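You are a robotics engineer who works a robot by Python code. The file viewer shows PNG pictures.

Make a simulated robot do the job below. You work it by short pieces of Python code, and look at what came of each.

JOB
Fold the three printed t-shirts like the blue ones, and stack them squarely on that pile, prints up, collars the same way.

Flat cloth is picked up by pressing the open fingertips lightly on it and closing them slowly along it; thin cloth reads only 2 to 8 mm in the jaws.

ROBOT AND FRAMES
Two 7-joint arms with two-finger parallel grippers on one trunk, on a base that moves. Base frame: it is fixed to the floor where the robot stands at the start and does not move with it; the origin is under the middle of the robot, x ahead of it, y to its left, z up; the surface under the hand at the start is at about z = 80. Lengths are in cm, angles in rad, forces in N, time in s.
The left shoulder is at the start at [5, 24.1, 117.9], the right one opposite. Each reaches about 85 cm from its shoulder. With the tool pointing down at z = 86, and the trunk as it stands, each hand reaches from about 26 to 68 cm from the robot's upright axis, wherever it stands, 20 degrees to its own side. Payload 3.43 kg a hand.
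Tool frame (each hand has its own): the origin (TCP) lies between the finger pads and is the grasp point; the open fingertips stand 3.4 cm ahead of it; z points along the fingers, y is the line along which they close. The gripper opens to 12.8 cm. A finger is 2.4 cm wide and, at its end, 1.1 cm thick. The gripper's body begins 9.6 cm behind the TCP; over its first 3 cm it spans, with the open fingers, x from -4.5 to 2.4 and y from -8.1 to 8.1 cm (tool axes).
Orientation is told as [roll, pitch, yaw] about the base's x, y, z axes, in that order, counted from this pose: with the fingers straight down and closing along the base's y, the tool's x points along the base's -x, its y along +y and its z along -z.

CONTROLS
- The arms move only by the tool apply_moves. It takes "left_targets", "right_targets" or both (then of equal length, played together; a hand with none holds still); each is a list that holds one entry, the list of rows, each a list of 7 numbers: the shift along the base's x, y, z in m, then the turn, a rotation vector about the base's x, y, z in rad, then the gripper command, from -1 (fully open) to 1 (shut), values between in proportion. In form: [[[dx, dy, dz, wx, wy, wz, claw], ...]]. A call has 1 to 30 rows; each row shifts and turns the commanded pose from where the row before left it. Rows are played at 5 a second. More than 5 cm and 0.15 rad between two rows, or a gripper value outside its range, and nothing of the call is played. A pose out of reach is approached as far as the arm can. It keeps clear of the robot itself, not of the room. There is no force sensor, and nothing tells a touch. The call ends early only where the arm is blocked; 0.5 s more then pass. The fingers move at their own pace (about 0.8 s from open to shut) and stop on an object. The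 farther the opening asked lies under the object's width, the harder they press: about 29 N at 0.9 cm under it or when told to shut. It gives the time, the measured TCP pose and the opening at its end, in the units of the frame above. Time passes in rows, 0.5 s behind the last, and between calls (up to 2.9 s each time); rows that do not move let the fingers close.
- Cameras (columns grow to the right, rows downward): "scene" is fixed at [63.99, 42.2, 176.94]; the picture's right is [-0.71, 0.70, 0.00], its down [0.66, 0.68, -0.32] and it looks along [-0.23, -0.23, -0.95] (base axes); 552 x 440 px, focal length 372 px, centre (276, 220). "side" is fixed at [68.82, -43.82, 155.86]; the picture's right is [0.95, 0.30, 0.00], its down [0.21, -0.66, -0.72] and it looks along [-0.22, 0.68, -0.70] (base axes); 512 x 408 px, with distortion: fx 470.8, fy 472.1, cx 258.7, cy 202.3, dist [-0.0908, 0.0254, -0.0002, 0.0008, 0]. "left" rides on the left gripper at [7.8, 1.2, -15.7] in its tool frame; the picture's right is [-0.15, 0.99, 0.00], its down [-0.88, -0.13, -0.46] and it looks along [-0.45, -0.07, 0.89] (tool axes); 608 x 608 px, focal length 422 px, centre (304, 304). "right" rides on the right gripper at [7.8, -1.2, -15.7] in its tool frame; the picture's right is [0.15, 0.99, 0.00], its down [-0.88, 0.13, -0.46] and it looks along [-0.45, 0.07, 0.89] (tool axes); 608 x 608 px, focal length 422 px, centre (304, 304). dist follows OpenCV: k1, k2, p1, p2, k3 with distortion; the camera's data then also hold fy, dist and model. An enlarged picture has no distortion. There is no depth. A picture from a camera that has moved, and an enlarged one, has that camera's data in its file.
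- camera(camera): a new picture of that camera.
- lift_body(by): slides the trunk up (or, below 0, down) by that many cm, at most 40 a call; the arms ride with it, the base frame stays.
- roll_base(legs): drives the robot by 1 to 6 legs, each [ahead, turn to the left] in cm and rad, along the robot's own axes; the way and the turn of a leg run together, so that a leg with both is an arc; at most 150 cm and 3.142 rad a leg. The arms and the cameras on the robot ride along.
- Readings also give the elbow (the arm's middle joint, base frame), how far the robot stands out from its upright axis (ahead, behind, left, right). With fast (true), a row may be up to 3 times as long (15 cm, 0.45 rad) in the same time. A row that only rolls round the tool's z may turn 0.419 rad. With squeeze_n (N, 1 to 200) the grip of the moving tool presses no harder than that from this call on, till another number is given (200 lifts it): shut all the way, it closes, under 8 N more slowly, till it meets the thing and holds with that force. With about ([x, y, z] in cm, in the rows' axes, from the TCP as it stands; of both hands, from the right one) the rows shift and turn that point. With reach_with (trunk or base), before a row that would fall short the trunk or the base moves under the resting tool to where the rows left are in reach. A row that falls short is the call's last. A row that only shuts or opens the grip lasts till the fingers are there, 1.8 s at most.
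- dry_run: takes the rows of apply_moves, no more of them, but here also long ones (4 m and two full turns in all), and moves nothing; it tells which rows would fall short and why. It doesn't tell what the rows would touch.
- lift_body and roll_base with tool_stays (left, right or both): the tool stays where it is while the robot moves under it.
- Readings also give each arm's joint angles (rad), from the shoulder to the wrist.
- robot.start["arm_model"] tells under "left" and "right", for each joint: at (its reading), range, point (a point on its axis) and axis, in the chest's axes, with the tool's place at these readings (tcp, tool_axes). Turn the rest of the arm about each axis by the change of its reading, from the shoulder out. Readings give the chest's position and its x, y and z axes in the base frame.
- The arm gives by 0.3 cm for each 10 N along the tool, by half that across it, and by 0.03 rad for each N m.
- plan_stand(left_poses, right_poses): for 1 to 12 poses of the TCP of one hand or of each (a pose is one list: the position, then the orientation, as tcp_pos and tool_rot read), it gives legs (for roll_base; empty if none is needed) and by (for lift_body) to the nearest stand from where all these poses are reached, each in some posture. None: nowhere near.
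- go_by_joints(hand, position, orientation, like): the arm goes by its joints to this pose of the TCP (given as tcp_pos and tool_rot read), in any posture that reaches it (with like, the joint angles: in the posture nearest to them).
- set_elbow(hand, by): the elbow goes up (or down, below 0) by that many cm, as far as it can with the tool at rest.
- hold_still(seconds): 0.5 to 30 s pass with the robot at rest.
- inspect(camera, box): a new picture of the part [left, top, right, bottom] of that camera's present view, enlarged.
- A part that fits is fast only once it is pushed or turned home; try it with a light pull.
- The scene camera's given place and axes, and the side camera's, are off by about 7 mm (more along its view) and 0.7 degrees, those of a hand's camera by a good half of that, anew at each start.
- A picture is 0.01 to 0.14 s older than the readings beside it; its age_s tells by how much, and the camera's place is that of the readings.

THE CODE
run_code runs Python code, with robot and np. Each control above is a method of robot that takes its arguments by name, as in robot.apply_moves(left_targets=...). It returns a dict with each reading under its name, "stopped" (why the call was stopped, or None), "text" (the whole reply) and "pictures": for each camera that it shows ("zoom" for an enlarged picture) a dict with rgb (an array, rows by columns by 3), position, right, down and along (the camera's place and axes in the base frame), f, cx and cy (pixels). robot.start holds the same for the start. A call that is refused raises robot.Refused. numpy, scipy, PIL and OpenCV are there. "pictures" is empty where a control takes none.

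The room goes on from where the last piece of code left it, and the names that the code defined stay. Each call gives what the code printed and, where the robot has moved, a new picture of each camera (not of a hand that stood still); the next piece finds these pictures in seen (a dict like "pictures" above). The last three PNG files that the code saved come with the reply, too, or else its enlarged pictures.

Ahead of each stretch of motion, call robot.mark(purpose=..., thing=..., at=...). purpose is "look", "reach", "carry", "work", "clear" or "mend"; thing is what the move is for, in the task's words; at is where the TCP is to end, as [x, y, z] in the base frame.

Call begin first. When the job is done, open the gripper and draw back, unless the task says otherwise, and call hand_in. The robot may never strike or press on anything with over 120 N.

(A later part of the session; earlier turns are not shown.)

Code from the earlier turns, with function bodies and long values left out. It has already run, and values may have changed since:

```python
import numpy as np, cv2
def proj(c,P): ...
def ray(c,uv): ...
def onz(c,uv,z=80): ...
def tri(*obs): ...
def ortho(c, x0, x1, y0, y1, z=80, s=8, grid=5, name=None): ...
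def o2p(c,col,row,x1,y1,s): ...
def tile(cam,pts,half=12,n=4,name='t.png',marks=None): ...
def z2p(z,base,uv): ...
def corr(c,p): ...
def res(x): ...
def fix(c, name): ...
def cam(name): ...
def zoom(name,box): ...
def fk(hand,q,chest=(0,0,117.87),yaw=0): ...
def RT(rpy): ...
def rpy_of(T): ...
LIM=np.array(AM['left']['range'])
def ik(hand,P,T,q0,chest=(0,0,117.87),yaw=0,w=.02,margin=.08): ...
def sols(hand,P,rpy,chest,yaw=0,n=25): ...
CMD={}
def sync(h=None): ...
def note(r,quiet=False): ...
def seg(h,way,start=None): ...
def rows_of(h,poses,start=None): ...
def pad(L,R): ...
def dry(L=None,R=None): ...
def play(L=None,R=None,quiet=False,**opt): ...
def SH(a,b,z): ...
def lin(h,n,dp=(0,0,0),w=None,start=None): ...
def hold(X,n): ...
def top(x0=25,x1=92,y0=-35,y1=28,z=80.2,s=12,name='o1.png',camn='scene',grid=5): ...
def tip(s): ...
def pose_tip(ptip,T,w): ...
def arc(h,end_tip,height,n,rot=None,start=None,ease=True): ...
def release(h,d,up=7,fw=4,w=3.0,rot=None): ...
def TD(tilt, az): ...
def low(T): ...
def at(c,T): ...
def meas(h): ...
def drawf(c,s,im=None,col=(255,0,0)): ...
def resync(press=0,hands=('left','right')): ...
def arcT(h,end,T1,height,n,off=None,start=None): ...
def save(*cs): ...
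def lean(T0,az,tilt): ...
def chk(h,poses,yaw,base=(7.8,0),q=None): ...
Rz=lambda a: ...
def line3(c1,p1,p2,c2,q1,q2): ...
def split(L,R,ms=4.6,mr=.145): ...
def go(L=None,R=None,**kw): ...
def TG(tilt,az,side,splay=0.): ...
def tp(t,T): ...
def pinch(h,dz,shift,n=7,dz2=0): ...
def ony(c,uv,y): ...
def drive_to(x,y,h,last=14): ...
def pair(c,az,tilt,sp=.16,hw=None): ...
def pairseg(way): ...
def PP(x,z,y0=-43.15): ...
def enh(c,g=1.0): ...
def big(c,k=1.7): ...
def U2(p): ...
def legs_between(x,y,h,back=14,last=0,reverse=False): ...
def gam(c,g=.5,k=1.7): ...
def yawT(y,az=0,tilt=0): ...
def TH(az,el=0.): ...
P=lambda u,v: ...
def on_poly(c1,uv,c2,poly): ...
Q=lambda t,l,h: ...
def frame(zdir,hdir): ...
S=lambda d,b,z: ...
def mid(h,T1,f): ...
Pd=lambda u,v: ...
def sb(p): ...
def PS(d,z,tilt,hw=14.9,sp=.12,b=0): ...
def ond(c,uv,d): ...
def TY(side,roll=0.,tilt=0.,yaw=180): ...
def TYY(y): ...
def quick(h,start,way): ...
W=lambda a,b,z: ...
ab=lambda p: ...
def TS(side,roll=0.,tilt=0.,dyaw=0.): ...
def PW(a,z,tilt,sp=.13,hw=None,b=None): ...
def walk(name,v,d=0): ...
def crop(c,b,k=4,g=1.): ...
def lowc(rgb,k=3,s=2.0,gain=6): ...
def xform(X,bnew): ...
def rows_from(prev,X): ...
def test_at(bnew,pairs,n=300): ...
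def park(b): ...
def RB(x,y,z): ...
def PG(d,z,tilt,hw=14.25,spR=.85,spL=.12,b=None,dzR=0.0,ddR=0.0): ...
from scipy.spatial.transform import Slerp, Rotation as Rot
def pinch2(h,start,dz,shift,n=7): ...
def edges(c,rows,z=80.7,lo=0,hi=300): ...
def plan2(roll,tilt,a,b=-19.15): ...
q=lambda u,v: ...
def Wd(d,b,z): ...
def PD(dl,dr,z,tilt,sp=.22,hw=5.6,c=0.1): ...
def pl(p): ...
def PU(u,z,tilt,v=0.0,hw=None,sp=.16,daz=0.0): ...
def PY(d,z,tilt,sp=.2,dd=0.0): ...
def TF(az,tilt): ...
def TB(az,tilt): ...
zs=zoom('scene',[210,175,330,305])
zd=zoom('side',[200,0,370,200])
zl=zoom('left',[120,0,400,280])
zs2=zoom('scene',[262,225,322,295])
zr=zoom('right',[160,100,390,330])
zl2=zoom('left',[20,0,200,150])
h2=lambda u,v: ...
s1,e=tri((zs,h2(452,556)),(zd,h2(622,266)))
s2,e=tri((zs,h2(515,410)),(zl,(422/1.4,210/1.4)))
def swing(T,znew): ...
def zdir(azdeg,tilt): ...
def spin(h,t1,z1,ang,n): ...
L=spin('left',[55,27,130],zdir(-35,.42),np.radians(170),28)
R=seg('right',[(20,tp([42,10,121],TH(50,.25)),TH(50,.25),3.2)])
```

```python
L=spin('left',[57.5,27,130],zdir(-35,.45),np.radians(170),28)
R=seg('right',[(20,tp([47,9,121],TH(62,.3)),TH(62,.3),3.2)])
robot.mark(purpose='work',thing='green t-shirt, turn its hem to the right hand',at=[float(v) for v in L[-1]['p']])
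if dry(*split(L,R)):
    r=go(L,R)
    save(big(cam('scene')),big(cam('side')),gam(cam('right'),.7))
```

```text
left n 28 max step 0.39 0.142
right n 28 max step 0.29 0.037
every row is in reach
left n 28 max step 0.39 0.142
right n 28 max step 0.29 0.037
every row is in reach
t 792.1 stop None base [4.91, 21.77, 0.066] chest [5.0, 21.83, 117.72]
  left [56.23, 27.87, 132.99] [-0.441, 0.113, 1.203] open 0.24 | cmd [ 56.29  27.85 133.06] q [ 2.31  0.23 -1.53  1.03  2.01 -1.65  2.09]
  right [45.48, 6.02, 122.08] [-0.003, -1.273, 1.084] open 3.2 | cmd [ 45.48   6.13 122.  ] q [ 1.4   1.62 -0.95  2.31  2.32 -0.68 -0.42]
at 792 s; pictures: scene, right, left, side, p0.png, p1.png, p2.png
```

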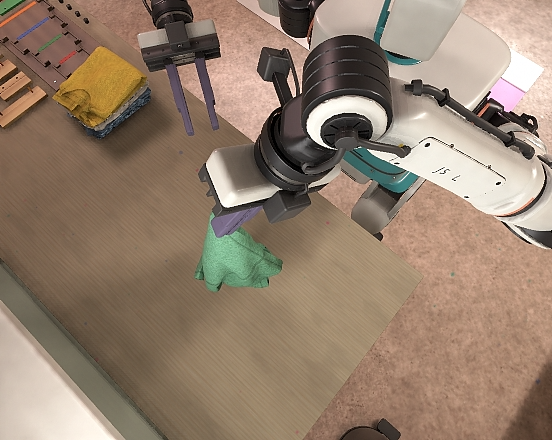

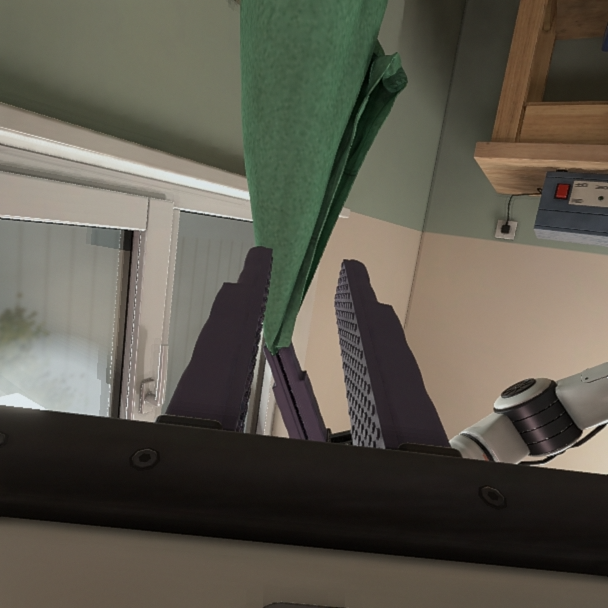

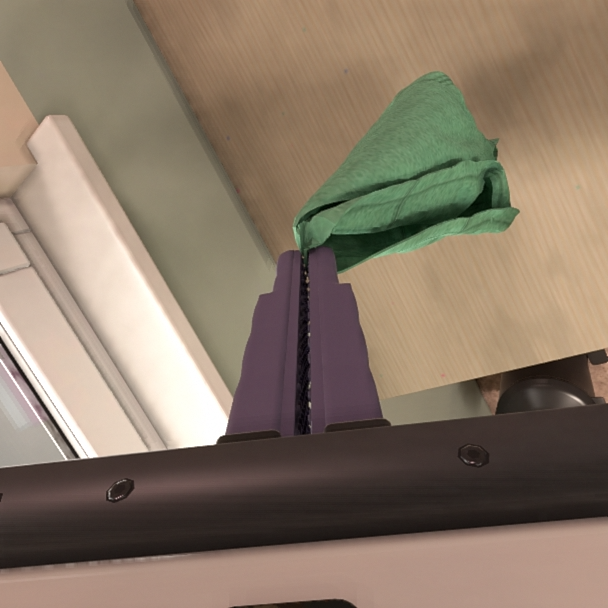

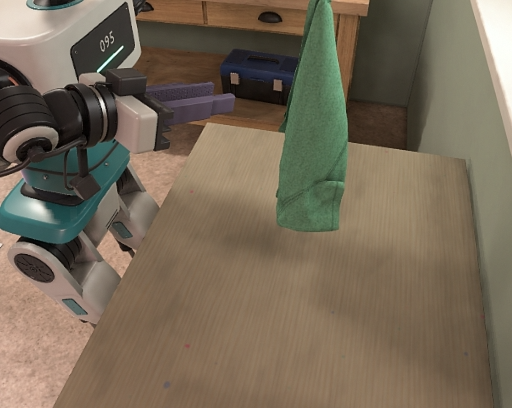

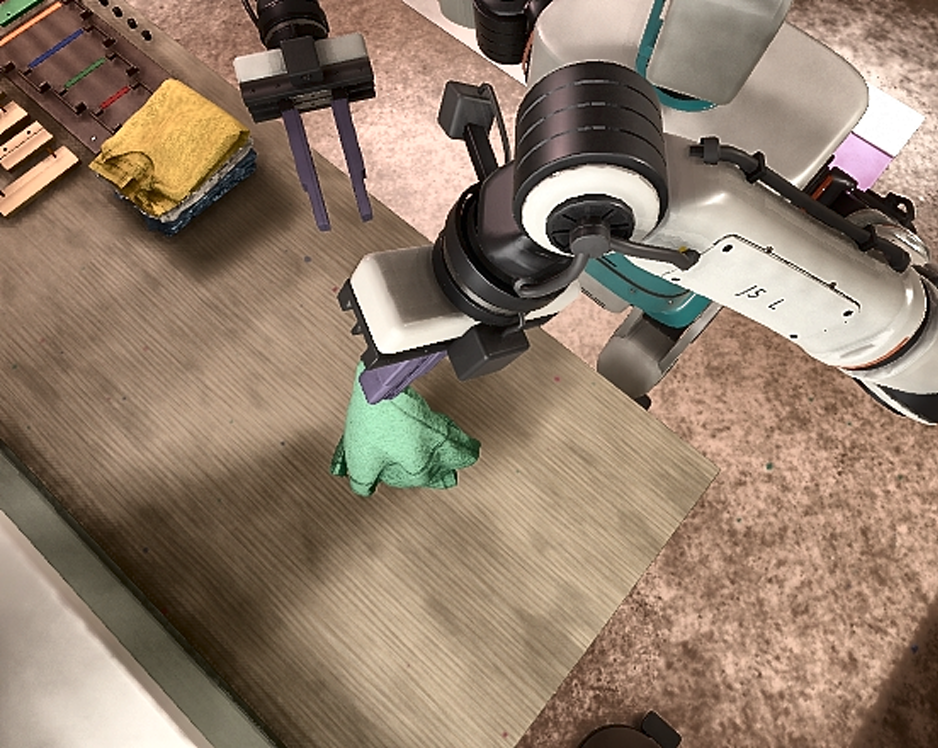

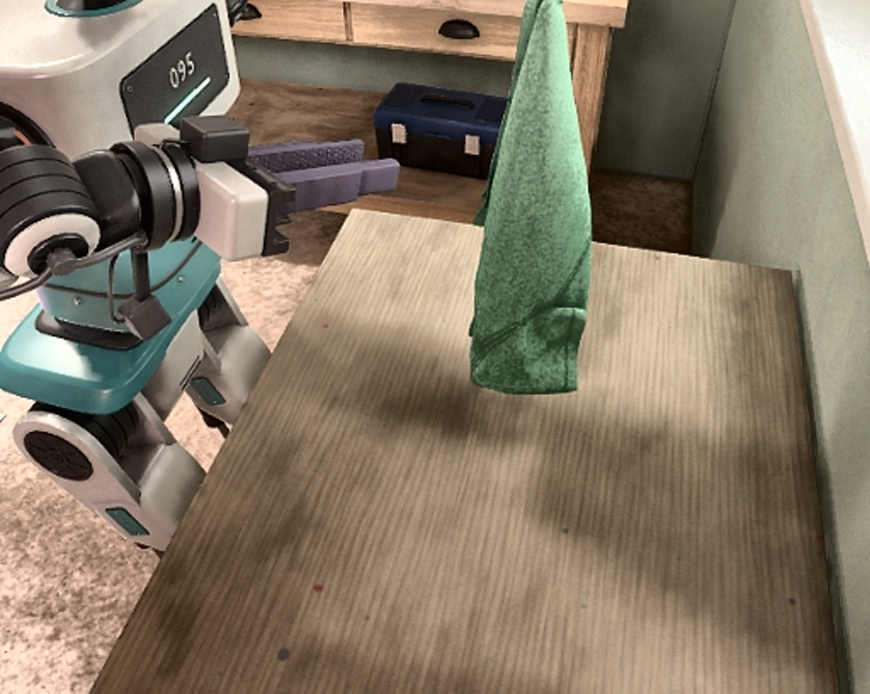

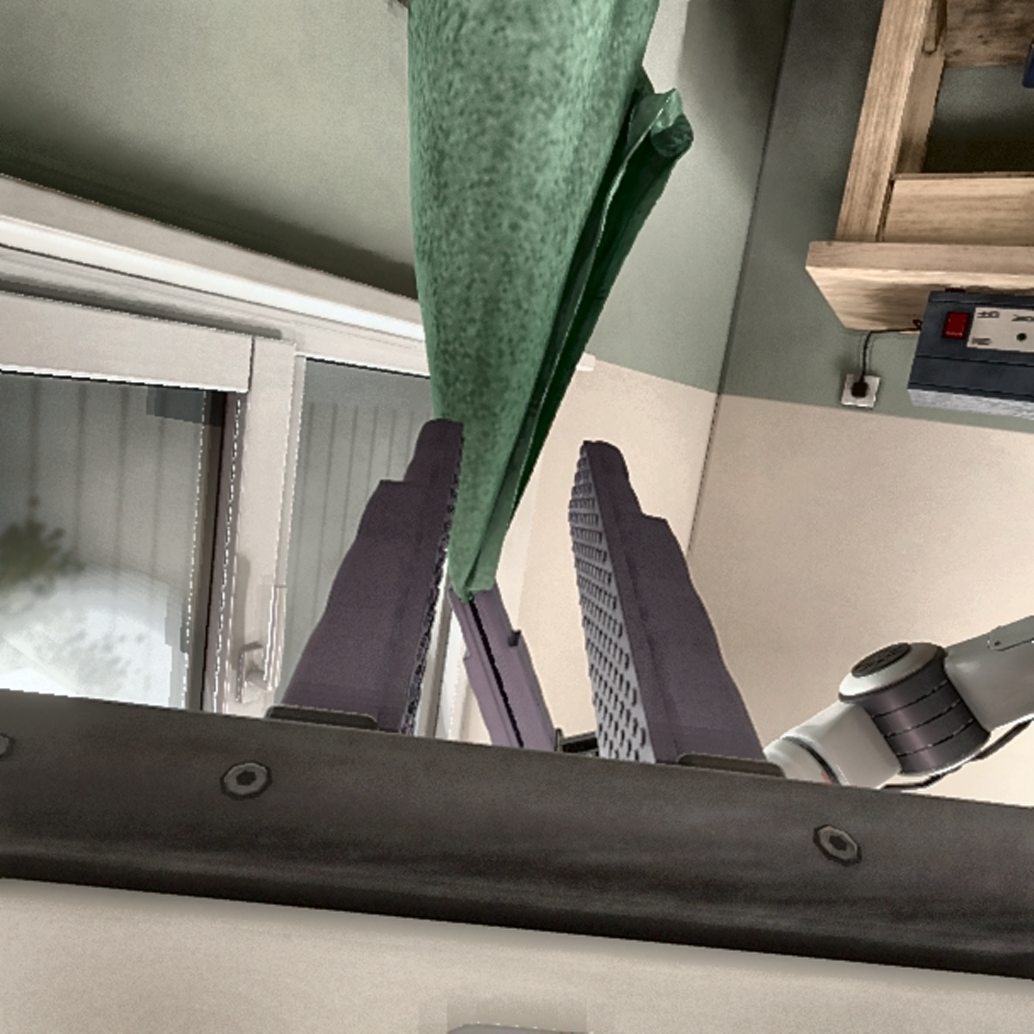

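```python
r=robot.hold_still(seconds=2.5); note(r,True)
zs=zoom('scene',[180,205,300,305]); zl=zoom('left',[280,50,540,310]); zd=zoom('side',[240,0,390,250])
save(gam(zs,.8,2),gam(zl,.8,1.5),gam(zd,.8,2))
```

```text
at 796 s; pictures: scene, side, p0.png, p1.png, p2.png
```

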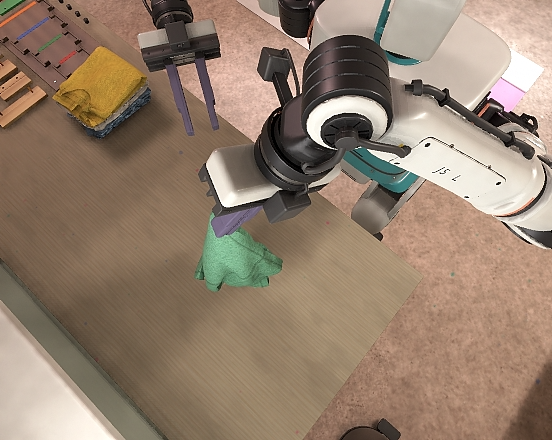

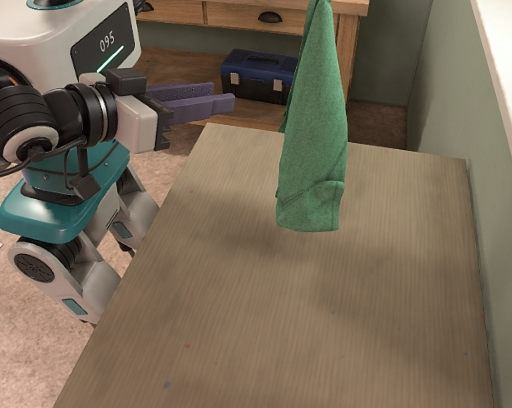

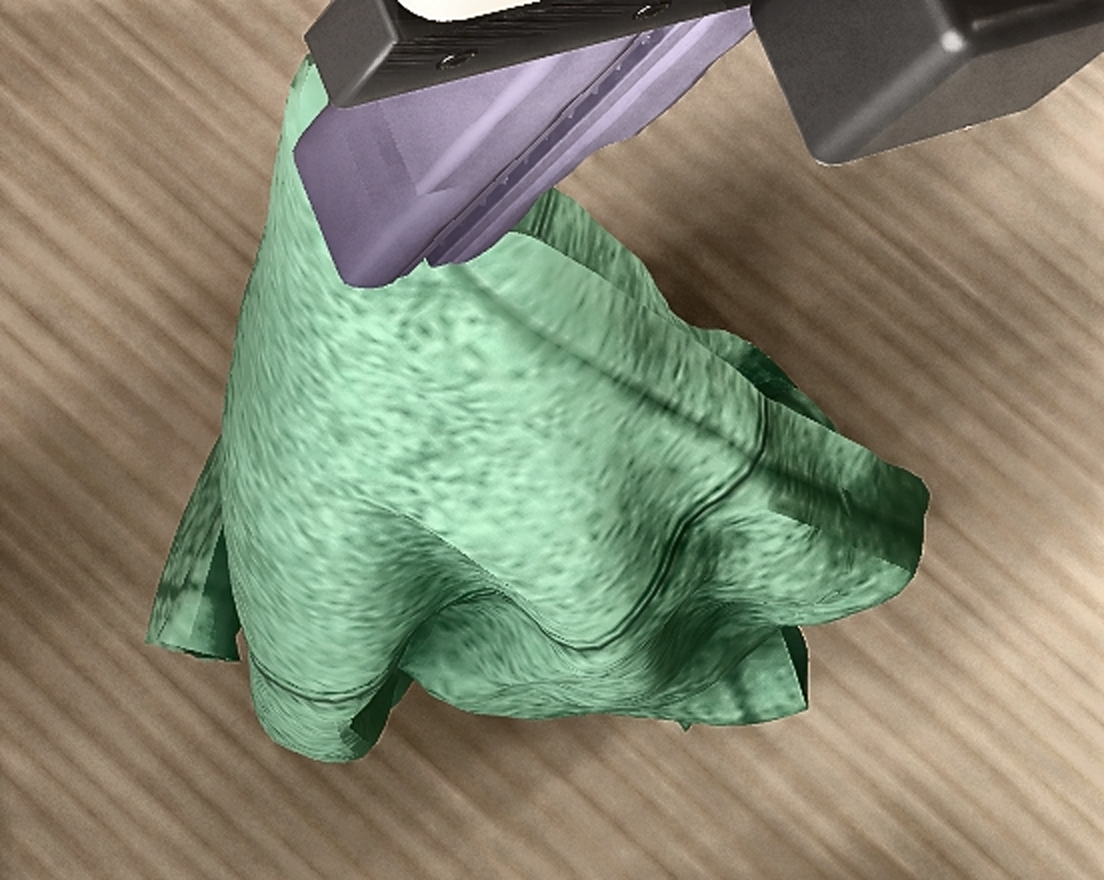

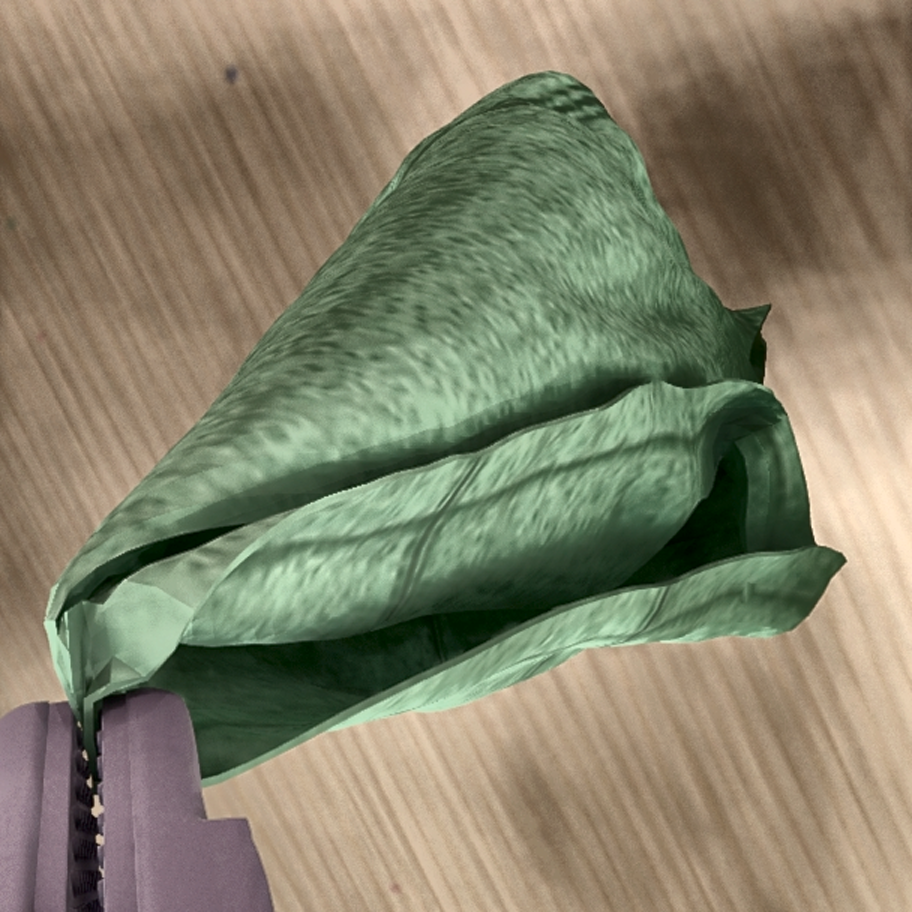

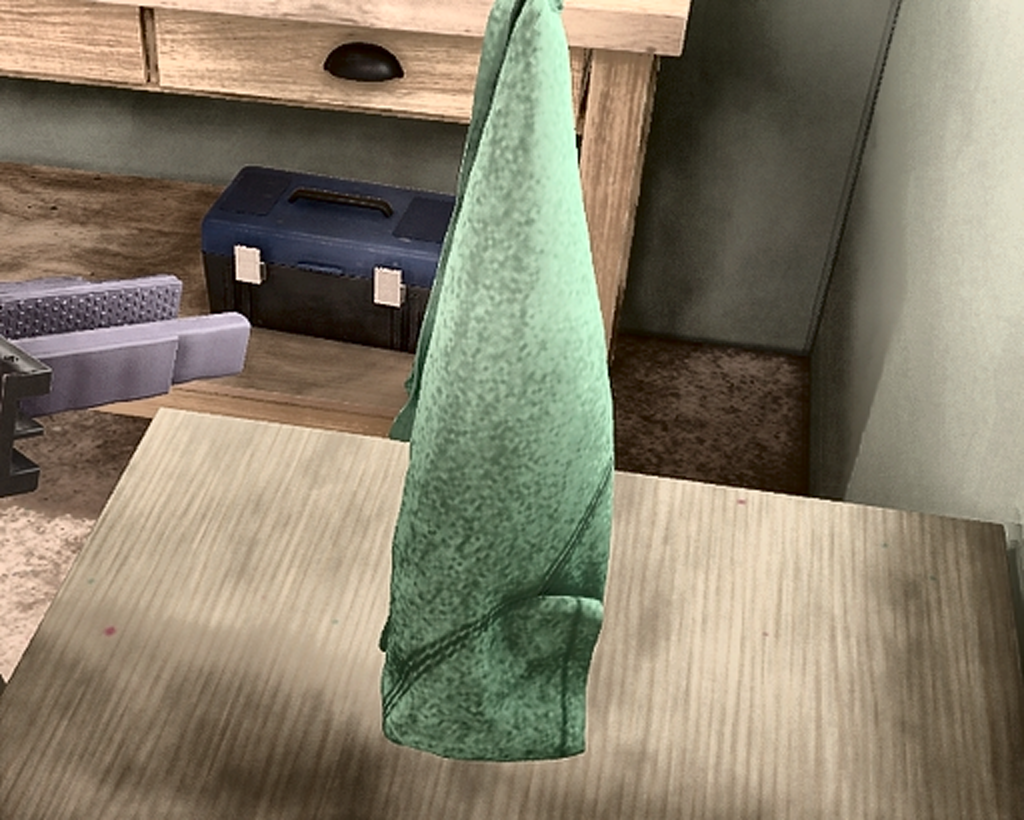

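```python
zr=zoom('right',[240,40,440,360]); save(gam(zr,.55,1.5))
h15=lambda u,v:(u/1.5,v/1.5)
s2,e=tri((zl,h15(478,456)),(zs,h2(553,188))); print('seam edge',s2,e, proj(zr,s2)*1.5)
s1,e=tri((zl,h15(667,588)),(zs,h2(765,398))); print('other seam',s1,e, proj(zr,s1)*1.5)
print('seam in',on_poly(zs,h2(533,236),zl,[h15(478,456),h15(440,520),h15(410,580),h15(385,620)]))
print('bulge',tri((zl,h15(845,560)),(zs,h2(928,490))))
print('tip',tip(meas('left')))
```

```text
seam edge [ 53.85  25.27 119.32] [0.04, 0.04] [391.39 565.72]
other seam [ 52.69  29.6  112.97] [0.04, 0.04] [503.82 385.85]
seam in (np.float64(2.9534936830168865), array([ 54.78,  25.95, 119.94]), array([293.33, 346.67]))
bulge (array([ 49.92,  31.89, 103.66]), [0.07, 0.07])
tip [ 57.45  27.01 129.94]
at 796 s; pictures: p0.png
```

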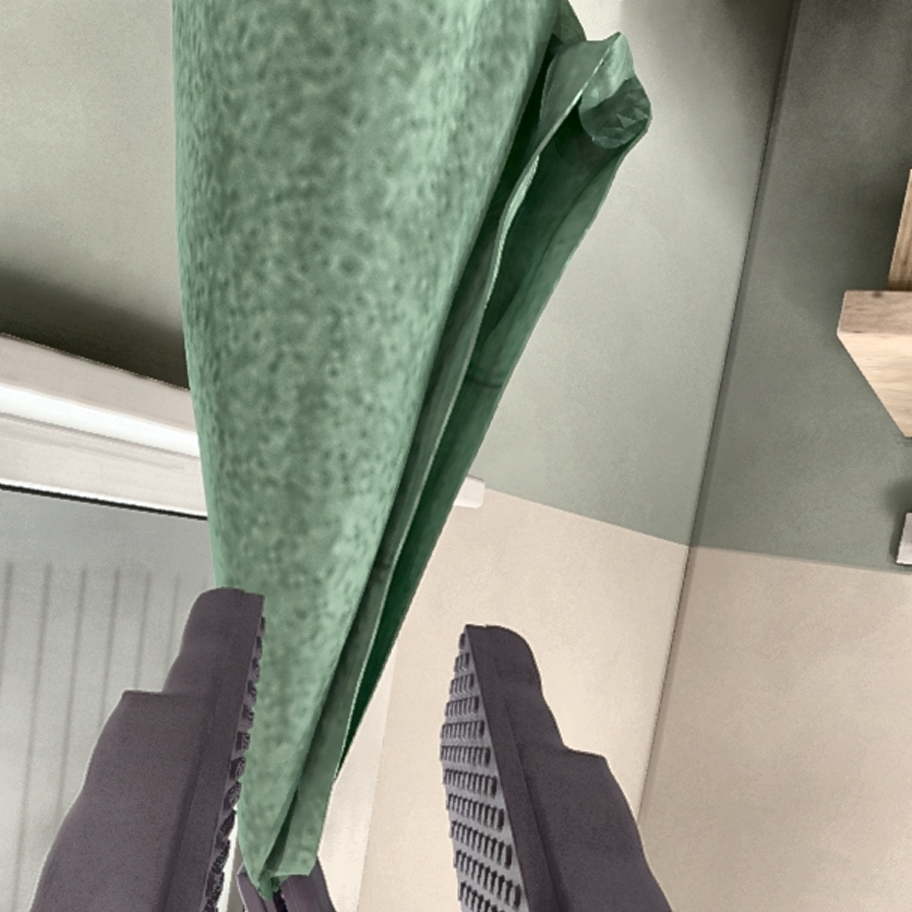

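```python
polyR=[h15(*u) for u in [(325,870),(335,790),(355,700),(375,610),(392,563),(430,470),(470,360),(490,280),(505,220)]]
E=[]
for uv in [(235,560),(300,512),(390,478),(478,456),(560,425)]:
    b_=on_poly(zl,h15(*uv),zr,polyR); E.append(b_[1]); print(b_[:2])
hu=E[2]-E[4]; hu/=np.linalg.norm(hu); print('hem up',hu)
for uv in [(443,510),(412,575),(388,618)]:
    o,dv=ray(zl,h15(*uv)); t=((s2-o)@hu)/(dv@hu); p=o+t*dv; print(p,np.linalg.norm(p-s2),(p-s2)/np.linalg.norm(p-s2))
```

```text
(np.float64(8.235248613793022), array([ 54.57,  25.02, 129.39]))
(np.float64(0.31377070168682114), array([ 54.39,  24.78, 127.35]))
(np.float64(0.23995002092078027), array([ 54.22,  24.9 , 123.57]))
(np.float64(0.12017141684592095), array([ 53.86,  25.23, 119.39]))
(np.float64(0.14324071989410336), array([ 53.04,  25.4 , 115.93]))
hem up [ 0.15 -0.07  0.99]
[ 54.84  25.87 119.21] 1.1644925048193169 [ 0.85  0.52 -0.1 ]
[ 55.85  26.77 119.11] 2.5123573674844035 [ 0.8   0.6  -0.08]
[ 56.62  27.37 119.03] 3.492353107986228 [ 0.79  0.6  -0.08]
at 796 s; pictures: none, as the robot has not moved
```

```python
Tg=frame([np.cos(.6),np.sin(.6),-.1],hu); print(Tg.round(2))
lft=np.array([-np.sin(.6),np.cos(.6),0])
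tg=s2+2.5*Tg[:,2]+1.3*hu+.65*lft
pA=tg-4.5*Tg[:,2]
R=seg('right',[(6,tp([47.5,18,120.7],TH(48,.2)),TH(48,.2),2.4),(5,tp(pA,Tg),Tg,2.2)])
R2=seg('right',[(4,tp(tg,Tg),Tg,2.2)],start=R[-1])
print(dry(*split(None,R+R2)))
s_=dict(p=tp(tg,Tg),T=Tg,w=2.2); sA=dict(p=tp(pA,Tg),T=Tg,w=2.2)
save(cv2.resize(drawf(zl,sA,drawf(zl,s_),(0,0,255)),None,fx=1.5,fy=1.5),cv2.resize(drawf(zr,sA,drawf(zr,s_),(0,0,255)),None,fx=1.5,fy=1.5))
```

```text
[[-0.16 -0.55  0.82]
 [ 0.06  0.83  0.56]
 [-0.99  0.14 -0.1 ]]
right n 15 max step 1.81 0.062
right hand would fall short: row 4, 5, 6, 7, 8, 9 (row 4: joint 4 at its end (1 is at the shoulder); short by 0.6 cm and 0.017 rad; another posture of the arm reaches the last pose; with reach_with the robot looks for a place from which the rows are in reach)
False
at 796 s; pictures: scene, side, p0.png, p1.png
```

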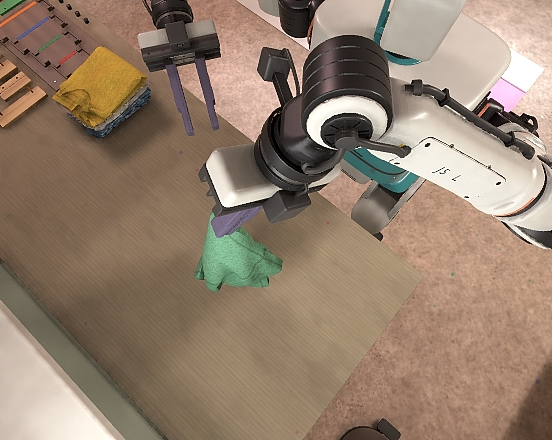

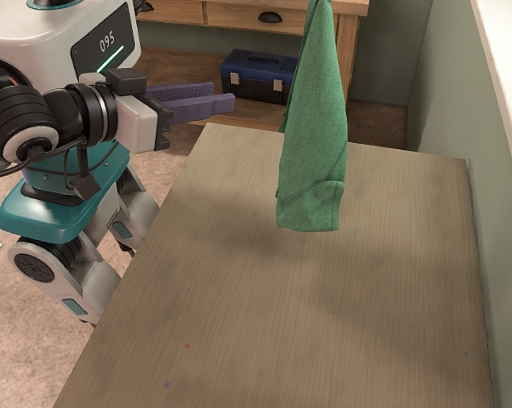

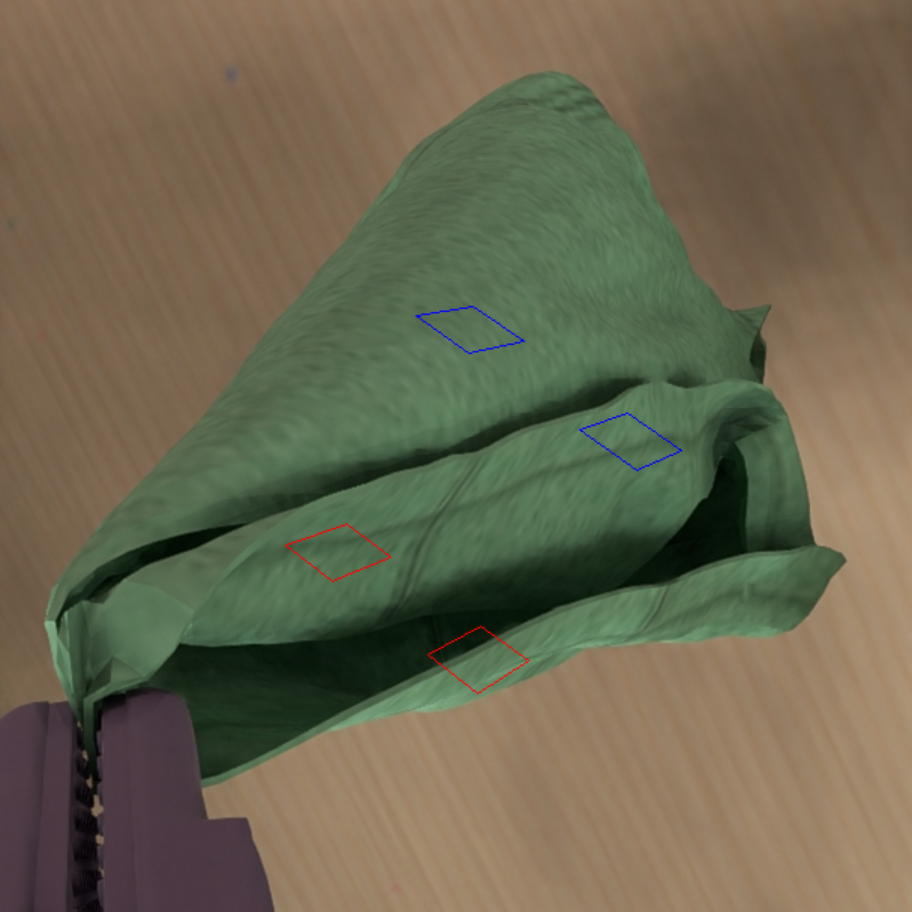

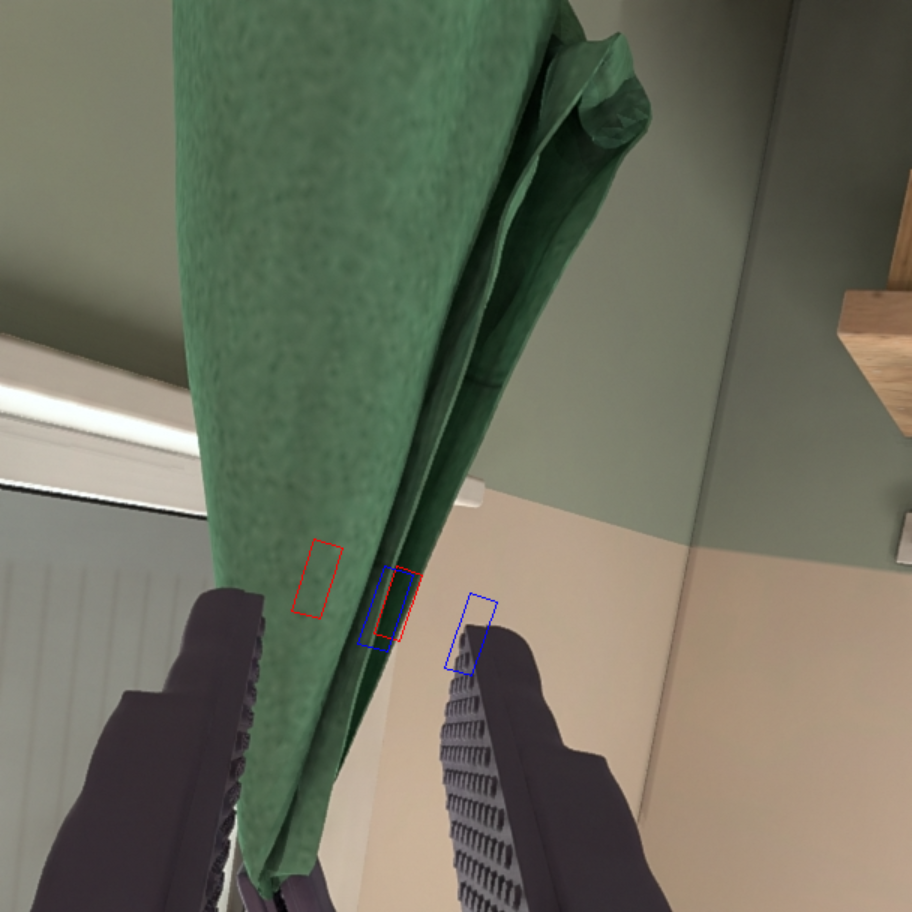

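```python
sh=np.array([2.0,5.0,0])
L=seg('left',[(12,CMD['left']['p']+sh,CMD['left']['T'],0)])
tg=s2+sh+2.5*Tg[:,2]+1.3*hu+.45*lft
pA=tg-6.5*Tg[:,2]
R=seg('right',[(7,tp([49,19.5,120.9],TH(50,.2)),TH(50,.2),2.2),(6,tp(pA,Tg),Tg,1.8)])
R2=seg('right',[(4,tp(tg,Tg),Tg,1.8)],start=R[-1])
robot.mark(purpose='reach',thing='green t-shirt, hem at the side seam',at=[float(v) for v in tp(tg,Tg)])
if dry(*split(L,R+R2)):
    r=go(L,R)
    r=robot.hold_still(seconds=1.0); note(r,True)
    zl=zoom('left',[280,50,540,310]); zr=zoom('right',[190,100,430,340]); zs=zoom('scene',[190,225,290,305])
    save(gam(zl,.8,1.5),gam(zr,.55,1.5),gam(zs,.8,1.5))
```

```text
left n 17 max step 0.45 0.0
right n 17 max step 1.69 0.057
right hand would fall short: row 7, 8, 9, 10 (row 7: joint 4 at its end (1 is at the shoulder); short by 1.6 cm and 0.035 rad; another posture of the arm reaches the last pose; with reach_with the robot looks for a place from which the rows are in reach)
at 796 s; pictures: scene, side
```

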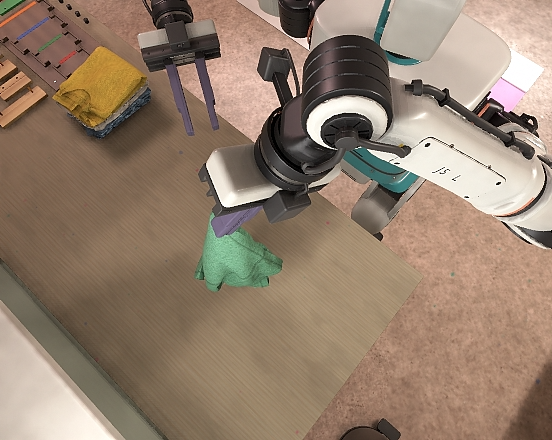

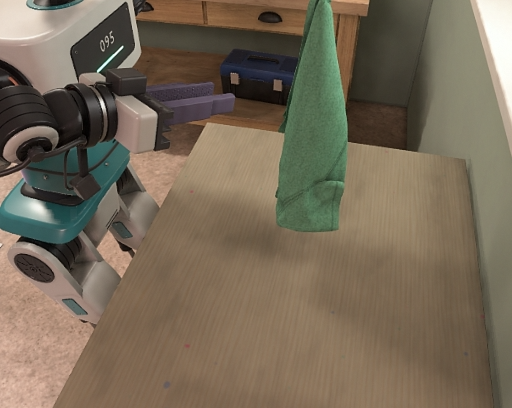

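```python
pA=tg-6.0*Tg[:,2]
R=seg('right',[(7,tp([52,21.5,121],TH(60,.27)),TH(60,.27),2.2),(3,tp([52.5,27,121.1],TH(49,.2)),TH(49,.2),2.0),(4,tp(pA,Tg),Tg,1.8)])
R2=seg('right',[(4,tp(tg,Tg),Tg,1.8)],start=R[-1])
print(pA)
if dry(*split(L,R+R2)):
    r=go(L,R)
    r=robot.hold_still(seconds=1.0); note(r,True)
    zl=zoom('left',[280,50,540,310]); zr=zoom('right',[190,100,430,340]); zs=zoom('scene',[190,245,290,325])
    save(gam(zl,.8,1.5),gam(zr,.55,1.5),gam(zs,.8,1.5))
```

```text
[ 52.92  28.59 120.95]
left n 18 max step 0.45 0.0
right n 18 max step 2.19 0.081
every row is in reach
left n 14 max step 0.45 0.0
right n 14 max step 2.19 0.081
every row is in reach
t 800.6 stop None base [4.91, 21.77, 0.066] chest [5.02, 21.85, 117.71]
  left [58.35, 32.93, 133.0] [-0.441, 0.111, 1.203] open 0.24 | cmd [ 58.29  32.85 133.06] q [ 2.29  0.3  -1.54  0.98  1.99 -1.68  1.98]
  right [49.96, 26.46, 121.42] [0.96, -1.396, -0.37] open 1.8 | cmd [ 50.13  26.68 121.29] q [ 1.45  0.52 -1.21  2.43  0.32 -1.41  1.42]
at 802 s; pictures: scene, right, left, side, p0.png, p1.png, p2.png
```

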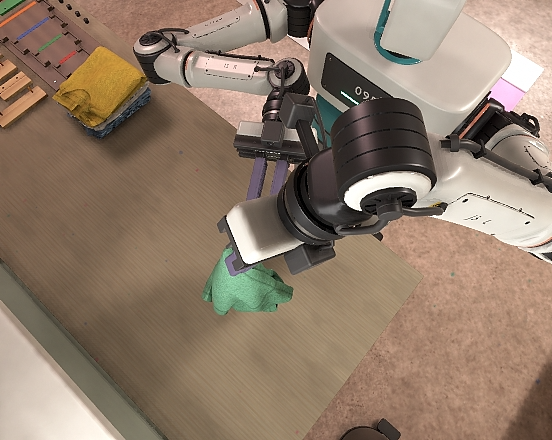

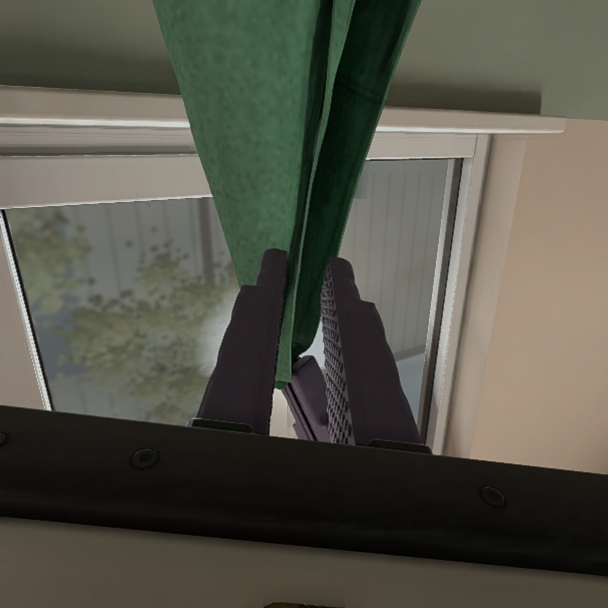

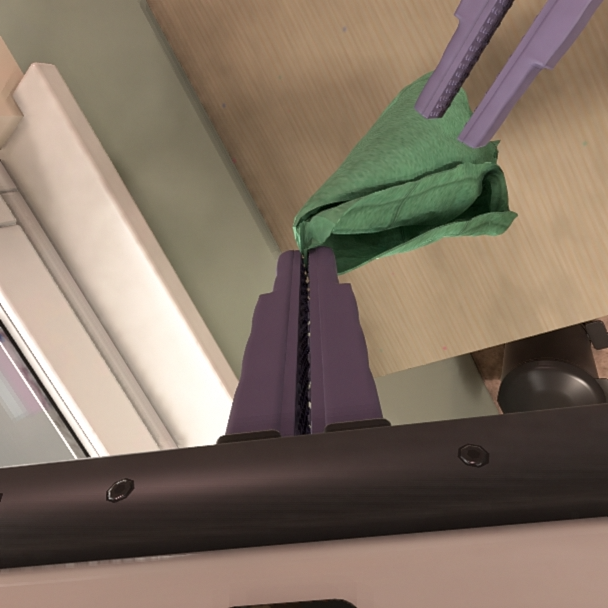

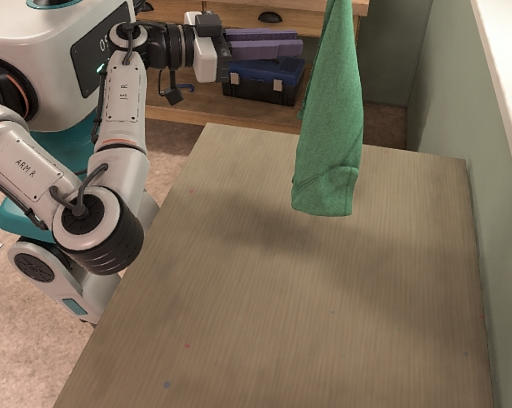

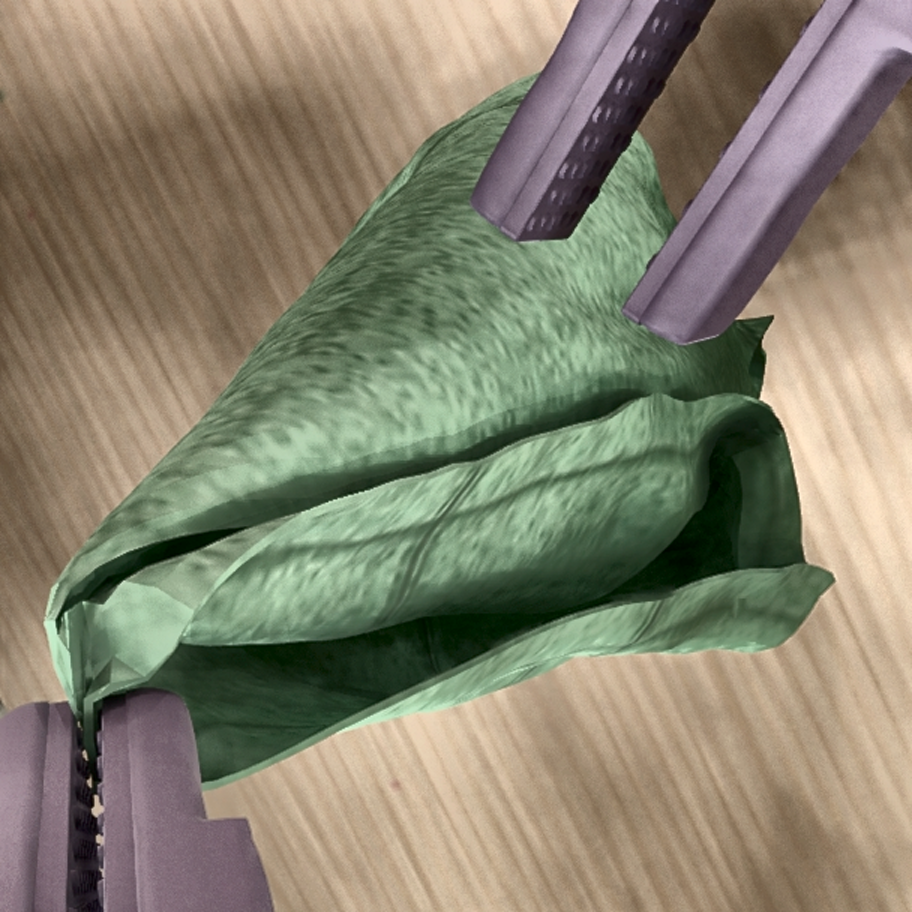

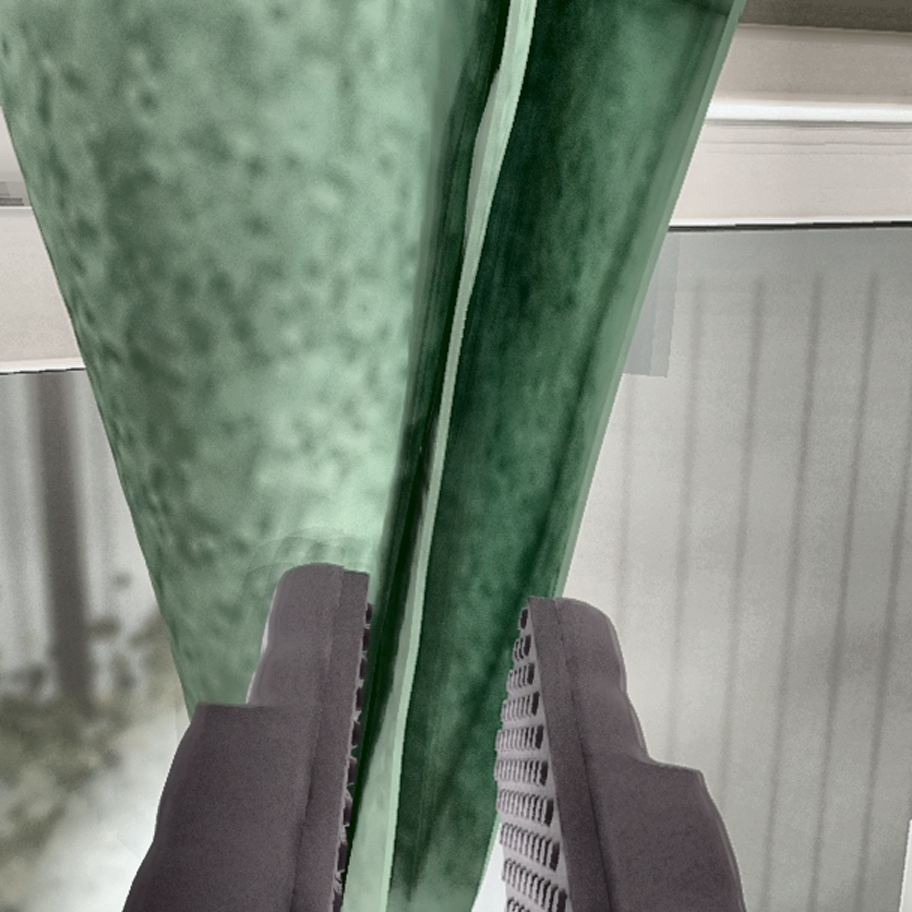

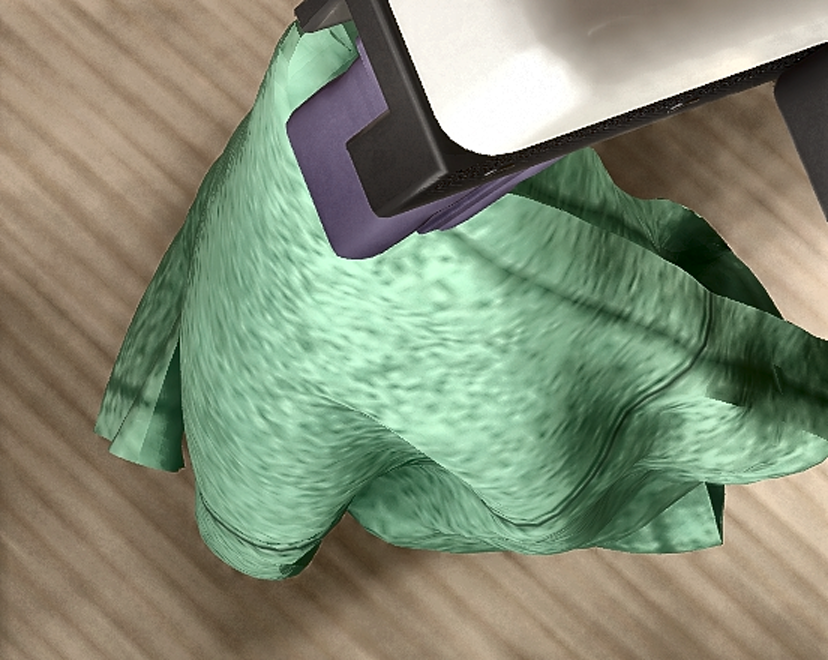

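```python
polyR=[h15(*u) for u in [(385,900),(400,720),(420,600),(436,480),(455,360),(482,215),(515,70)]]
b_=on_poly(zl,h15(476,462),zr,polyR); s2=b_[1]; m=meas('right'); print(b_, m['T'].T@(s2-tip(m)))
b2=on_poly(zl,h15(430,473),zr,polyR); print(b2, m['T'].T@(b2[1]-tip(m)))
loc=m['T'].T@(s2-tip(m)); loc2=m['T'].T@(b2[1]-tip(m))
# strand 0.3 from the outer (-y tool) finger face, finger centre 1.3 above the seam, 2.5 deep
dl=np.array([loc[0]-1.3, loc2[1]+0.9-0.3, loc[2]+2.5]); print(dl)
resync(hands=('right',))
p0=CMD['right']['p']; T=CMD['right']['T']
R=seg('right',[(3,p0+T@np.array([dl[0],dl[1],dl[2]-3.8]),T,1.8),(6,p0+T@dl,T,1.8)])
r=go(None,R)
zl=zoom('left',[280,50,540,310]); zr=zoom('right',[190,100,430,340])
save(gam(zl,.8,1.5),gam(zr,.55,1.5))
```

```text
(np.float64(0.139171244953917), array([ 55.78,  30.23, 120.23]), array([283.56, 373.33])) [ 0.47 -0.23  3.62]
(np.float64(0.205641155885033), array([ 56.03,  30.03, 122.27]), array([269.74, 461.54])) [-1.6  -0.23  3.51]
[-0.83  0.37  6.12]
right n 9 max step 0.9 0.0
every row is in reach
t 803.9 stop None base [4.91, 21.77, 0.066] chest [5.02, 21.85, 117.73]
  left [58.35, 32.93, 133.0] [-0.441, 0.111, 1.203] open 0.24 | cmd [ 58.29  32.85 133.06] q [ 2.29  0.3  -1.54  0.98  1.99 -1.68  1.98]
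  right [55.05, 30.34, 121.58] [0.96, -1.396, -0.368] open 1.8 | cmd [ 54.93  30.14 121.68] q [ 1.46  0.43 -1.24  2.2   0.28 -1.28  1.38]
at 804 s; pictures: scene, right, side, p0.png, p1.png
```

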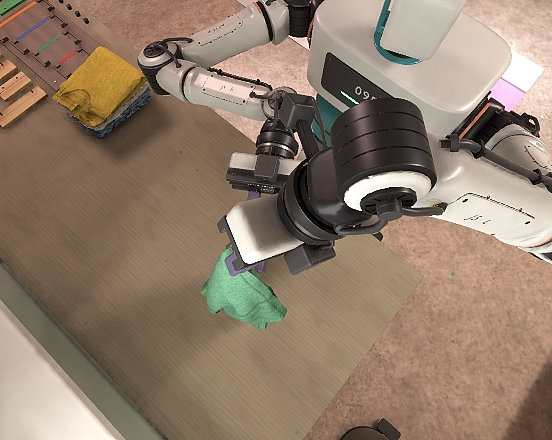

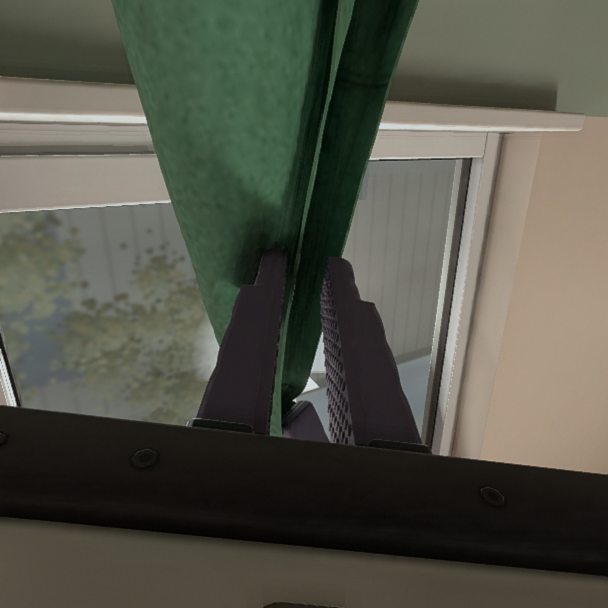

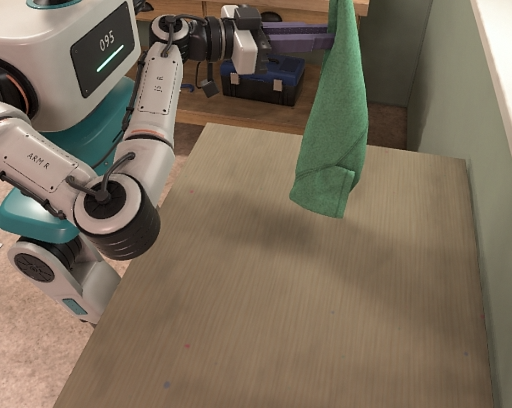

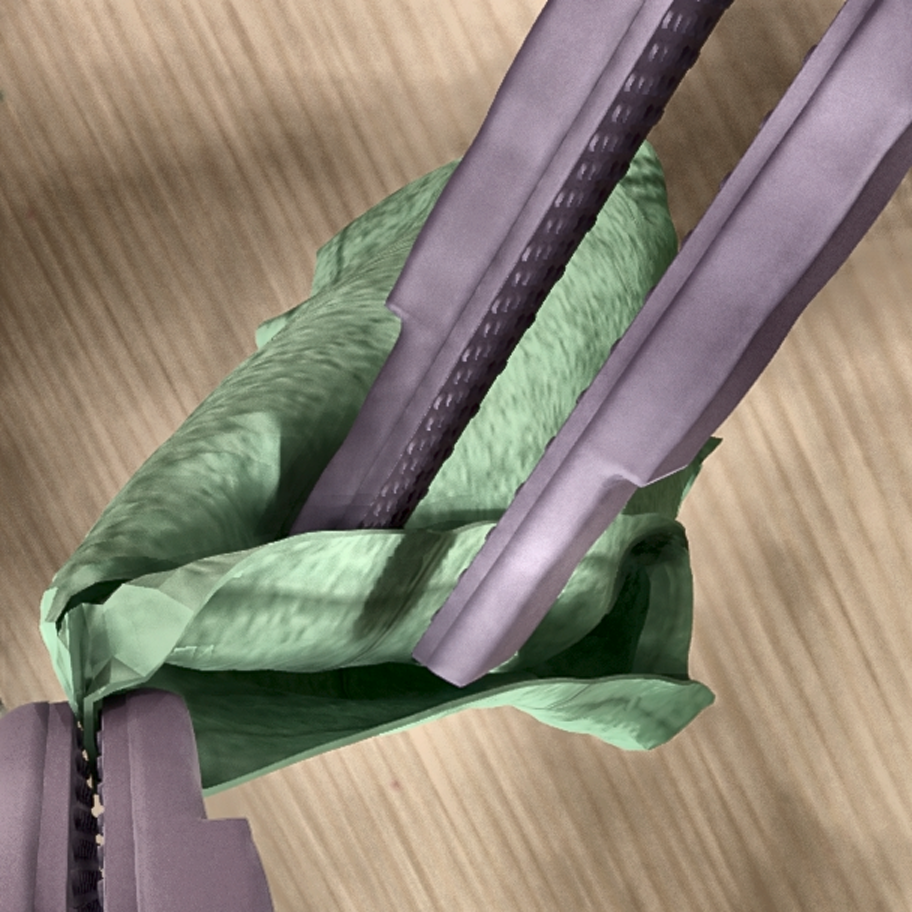

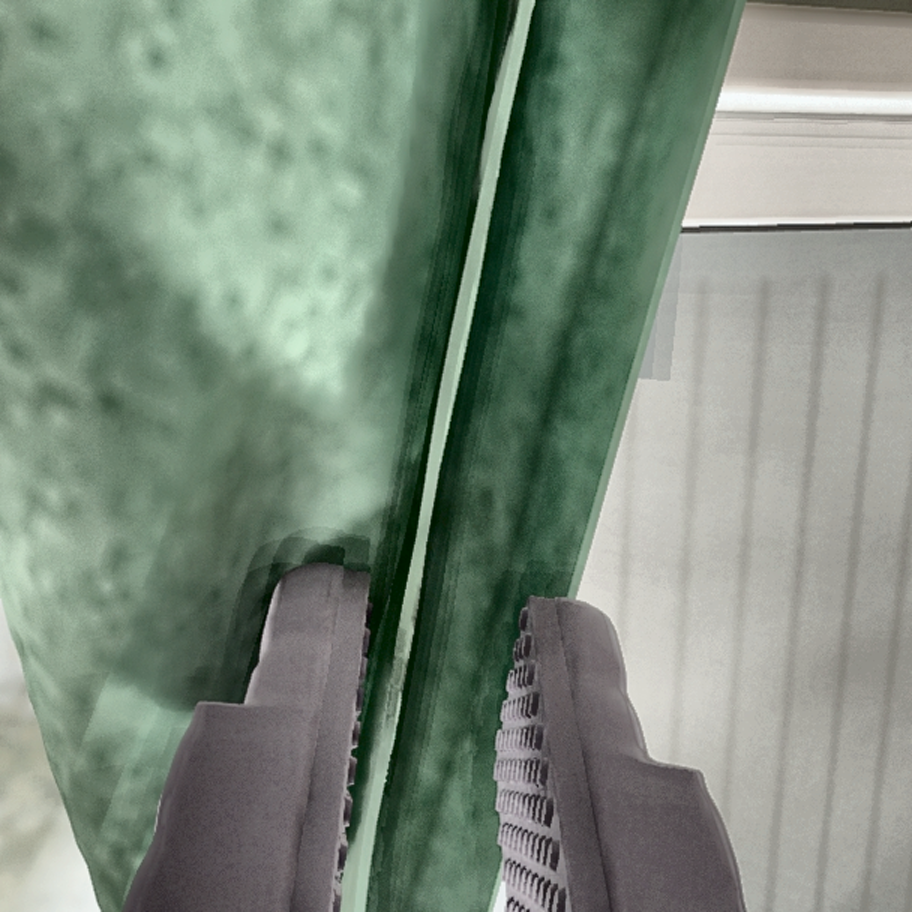

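```python
zl=zoom('left',[340,150,480,290]); zr=zoom('right',[240,200,380,340])
save(gam(zl,.8,1.5),gam(zr,.55,1.5))
m=meas('right')
for nm,c in (('l',zl),('r',zr)):
    print(nm,[ (proj(c,tip(m)+m['T']@np.array([x,-.5,z]))*1.5).round(0) for x,z in [(0,0),(0,-1),(0,-2),(1.2,-1),(1.2,-2)]])
```

```text
l [array([305., 477.]), array([358., 392.]), array([414., 303.]), array([411., 370.]), array([467., 283.])]
r [array([376., 499.]), array([373., 554.]), array([371., 615.]), array([398., 398.]), array([397., 452.])]
at 804 s; pictures: p0.png, p1.png
```

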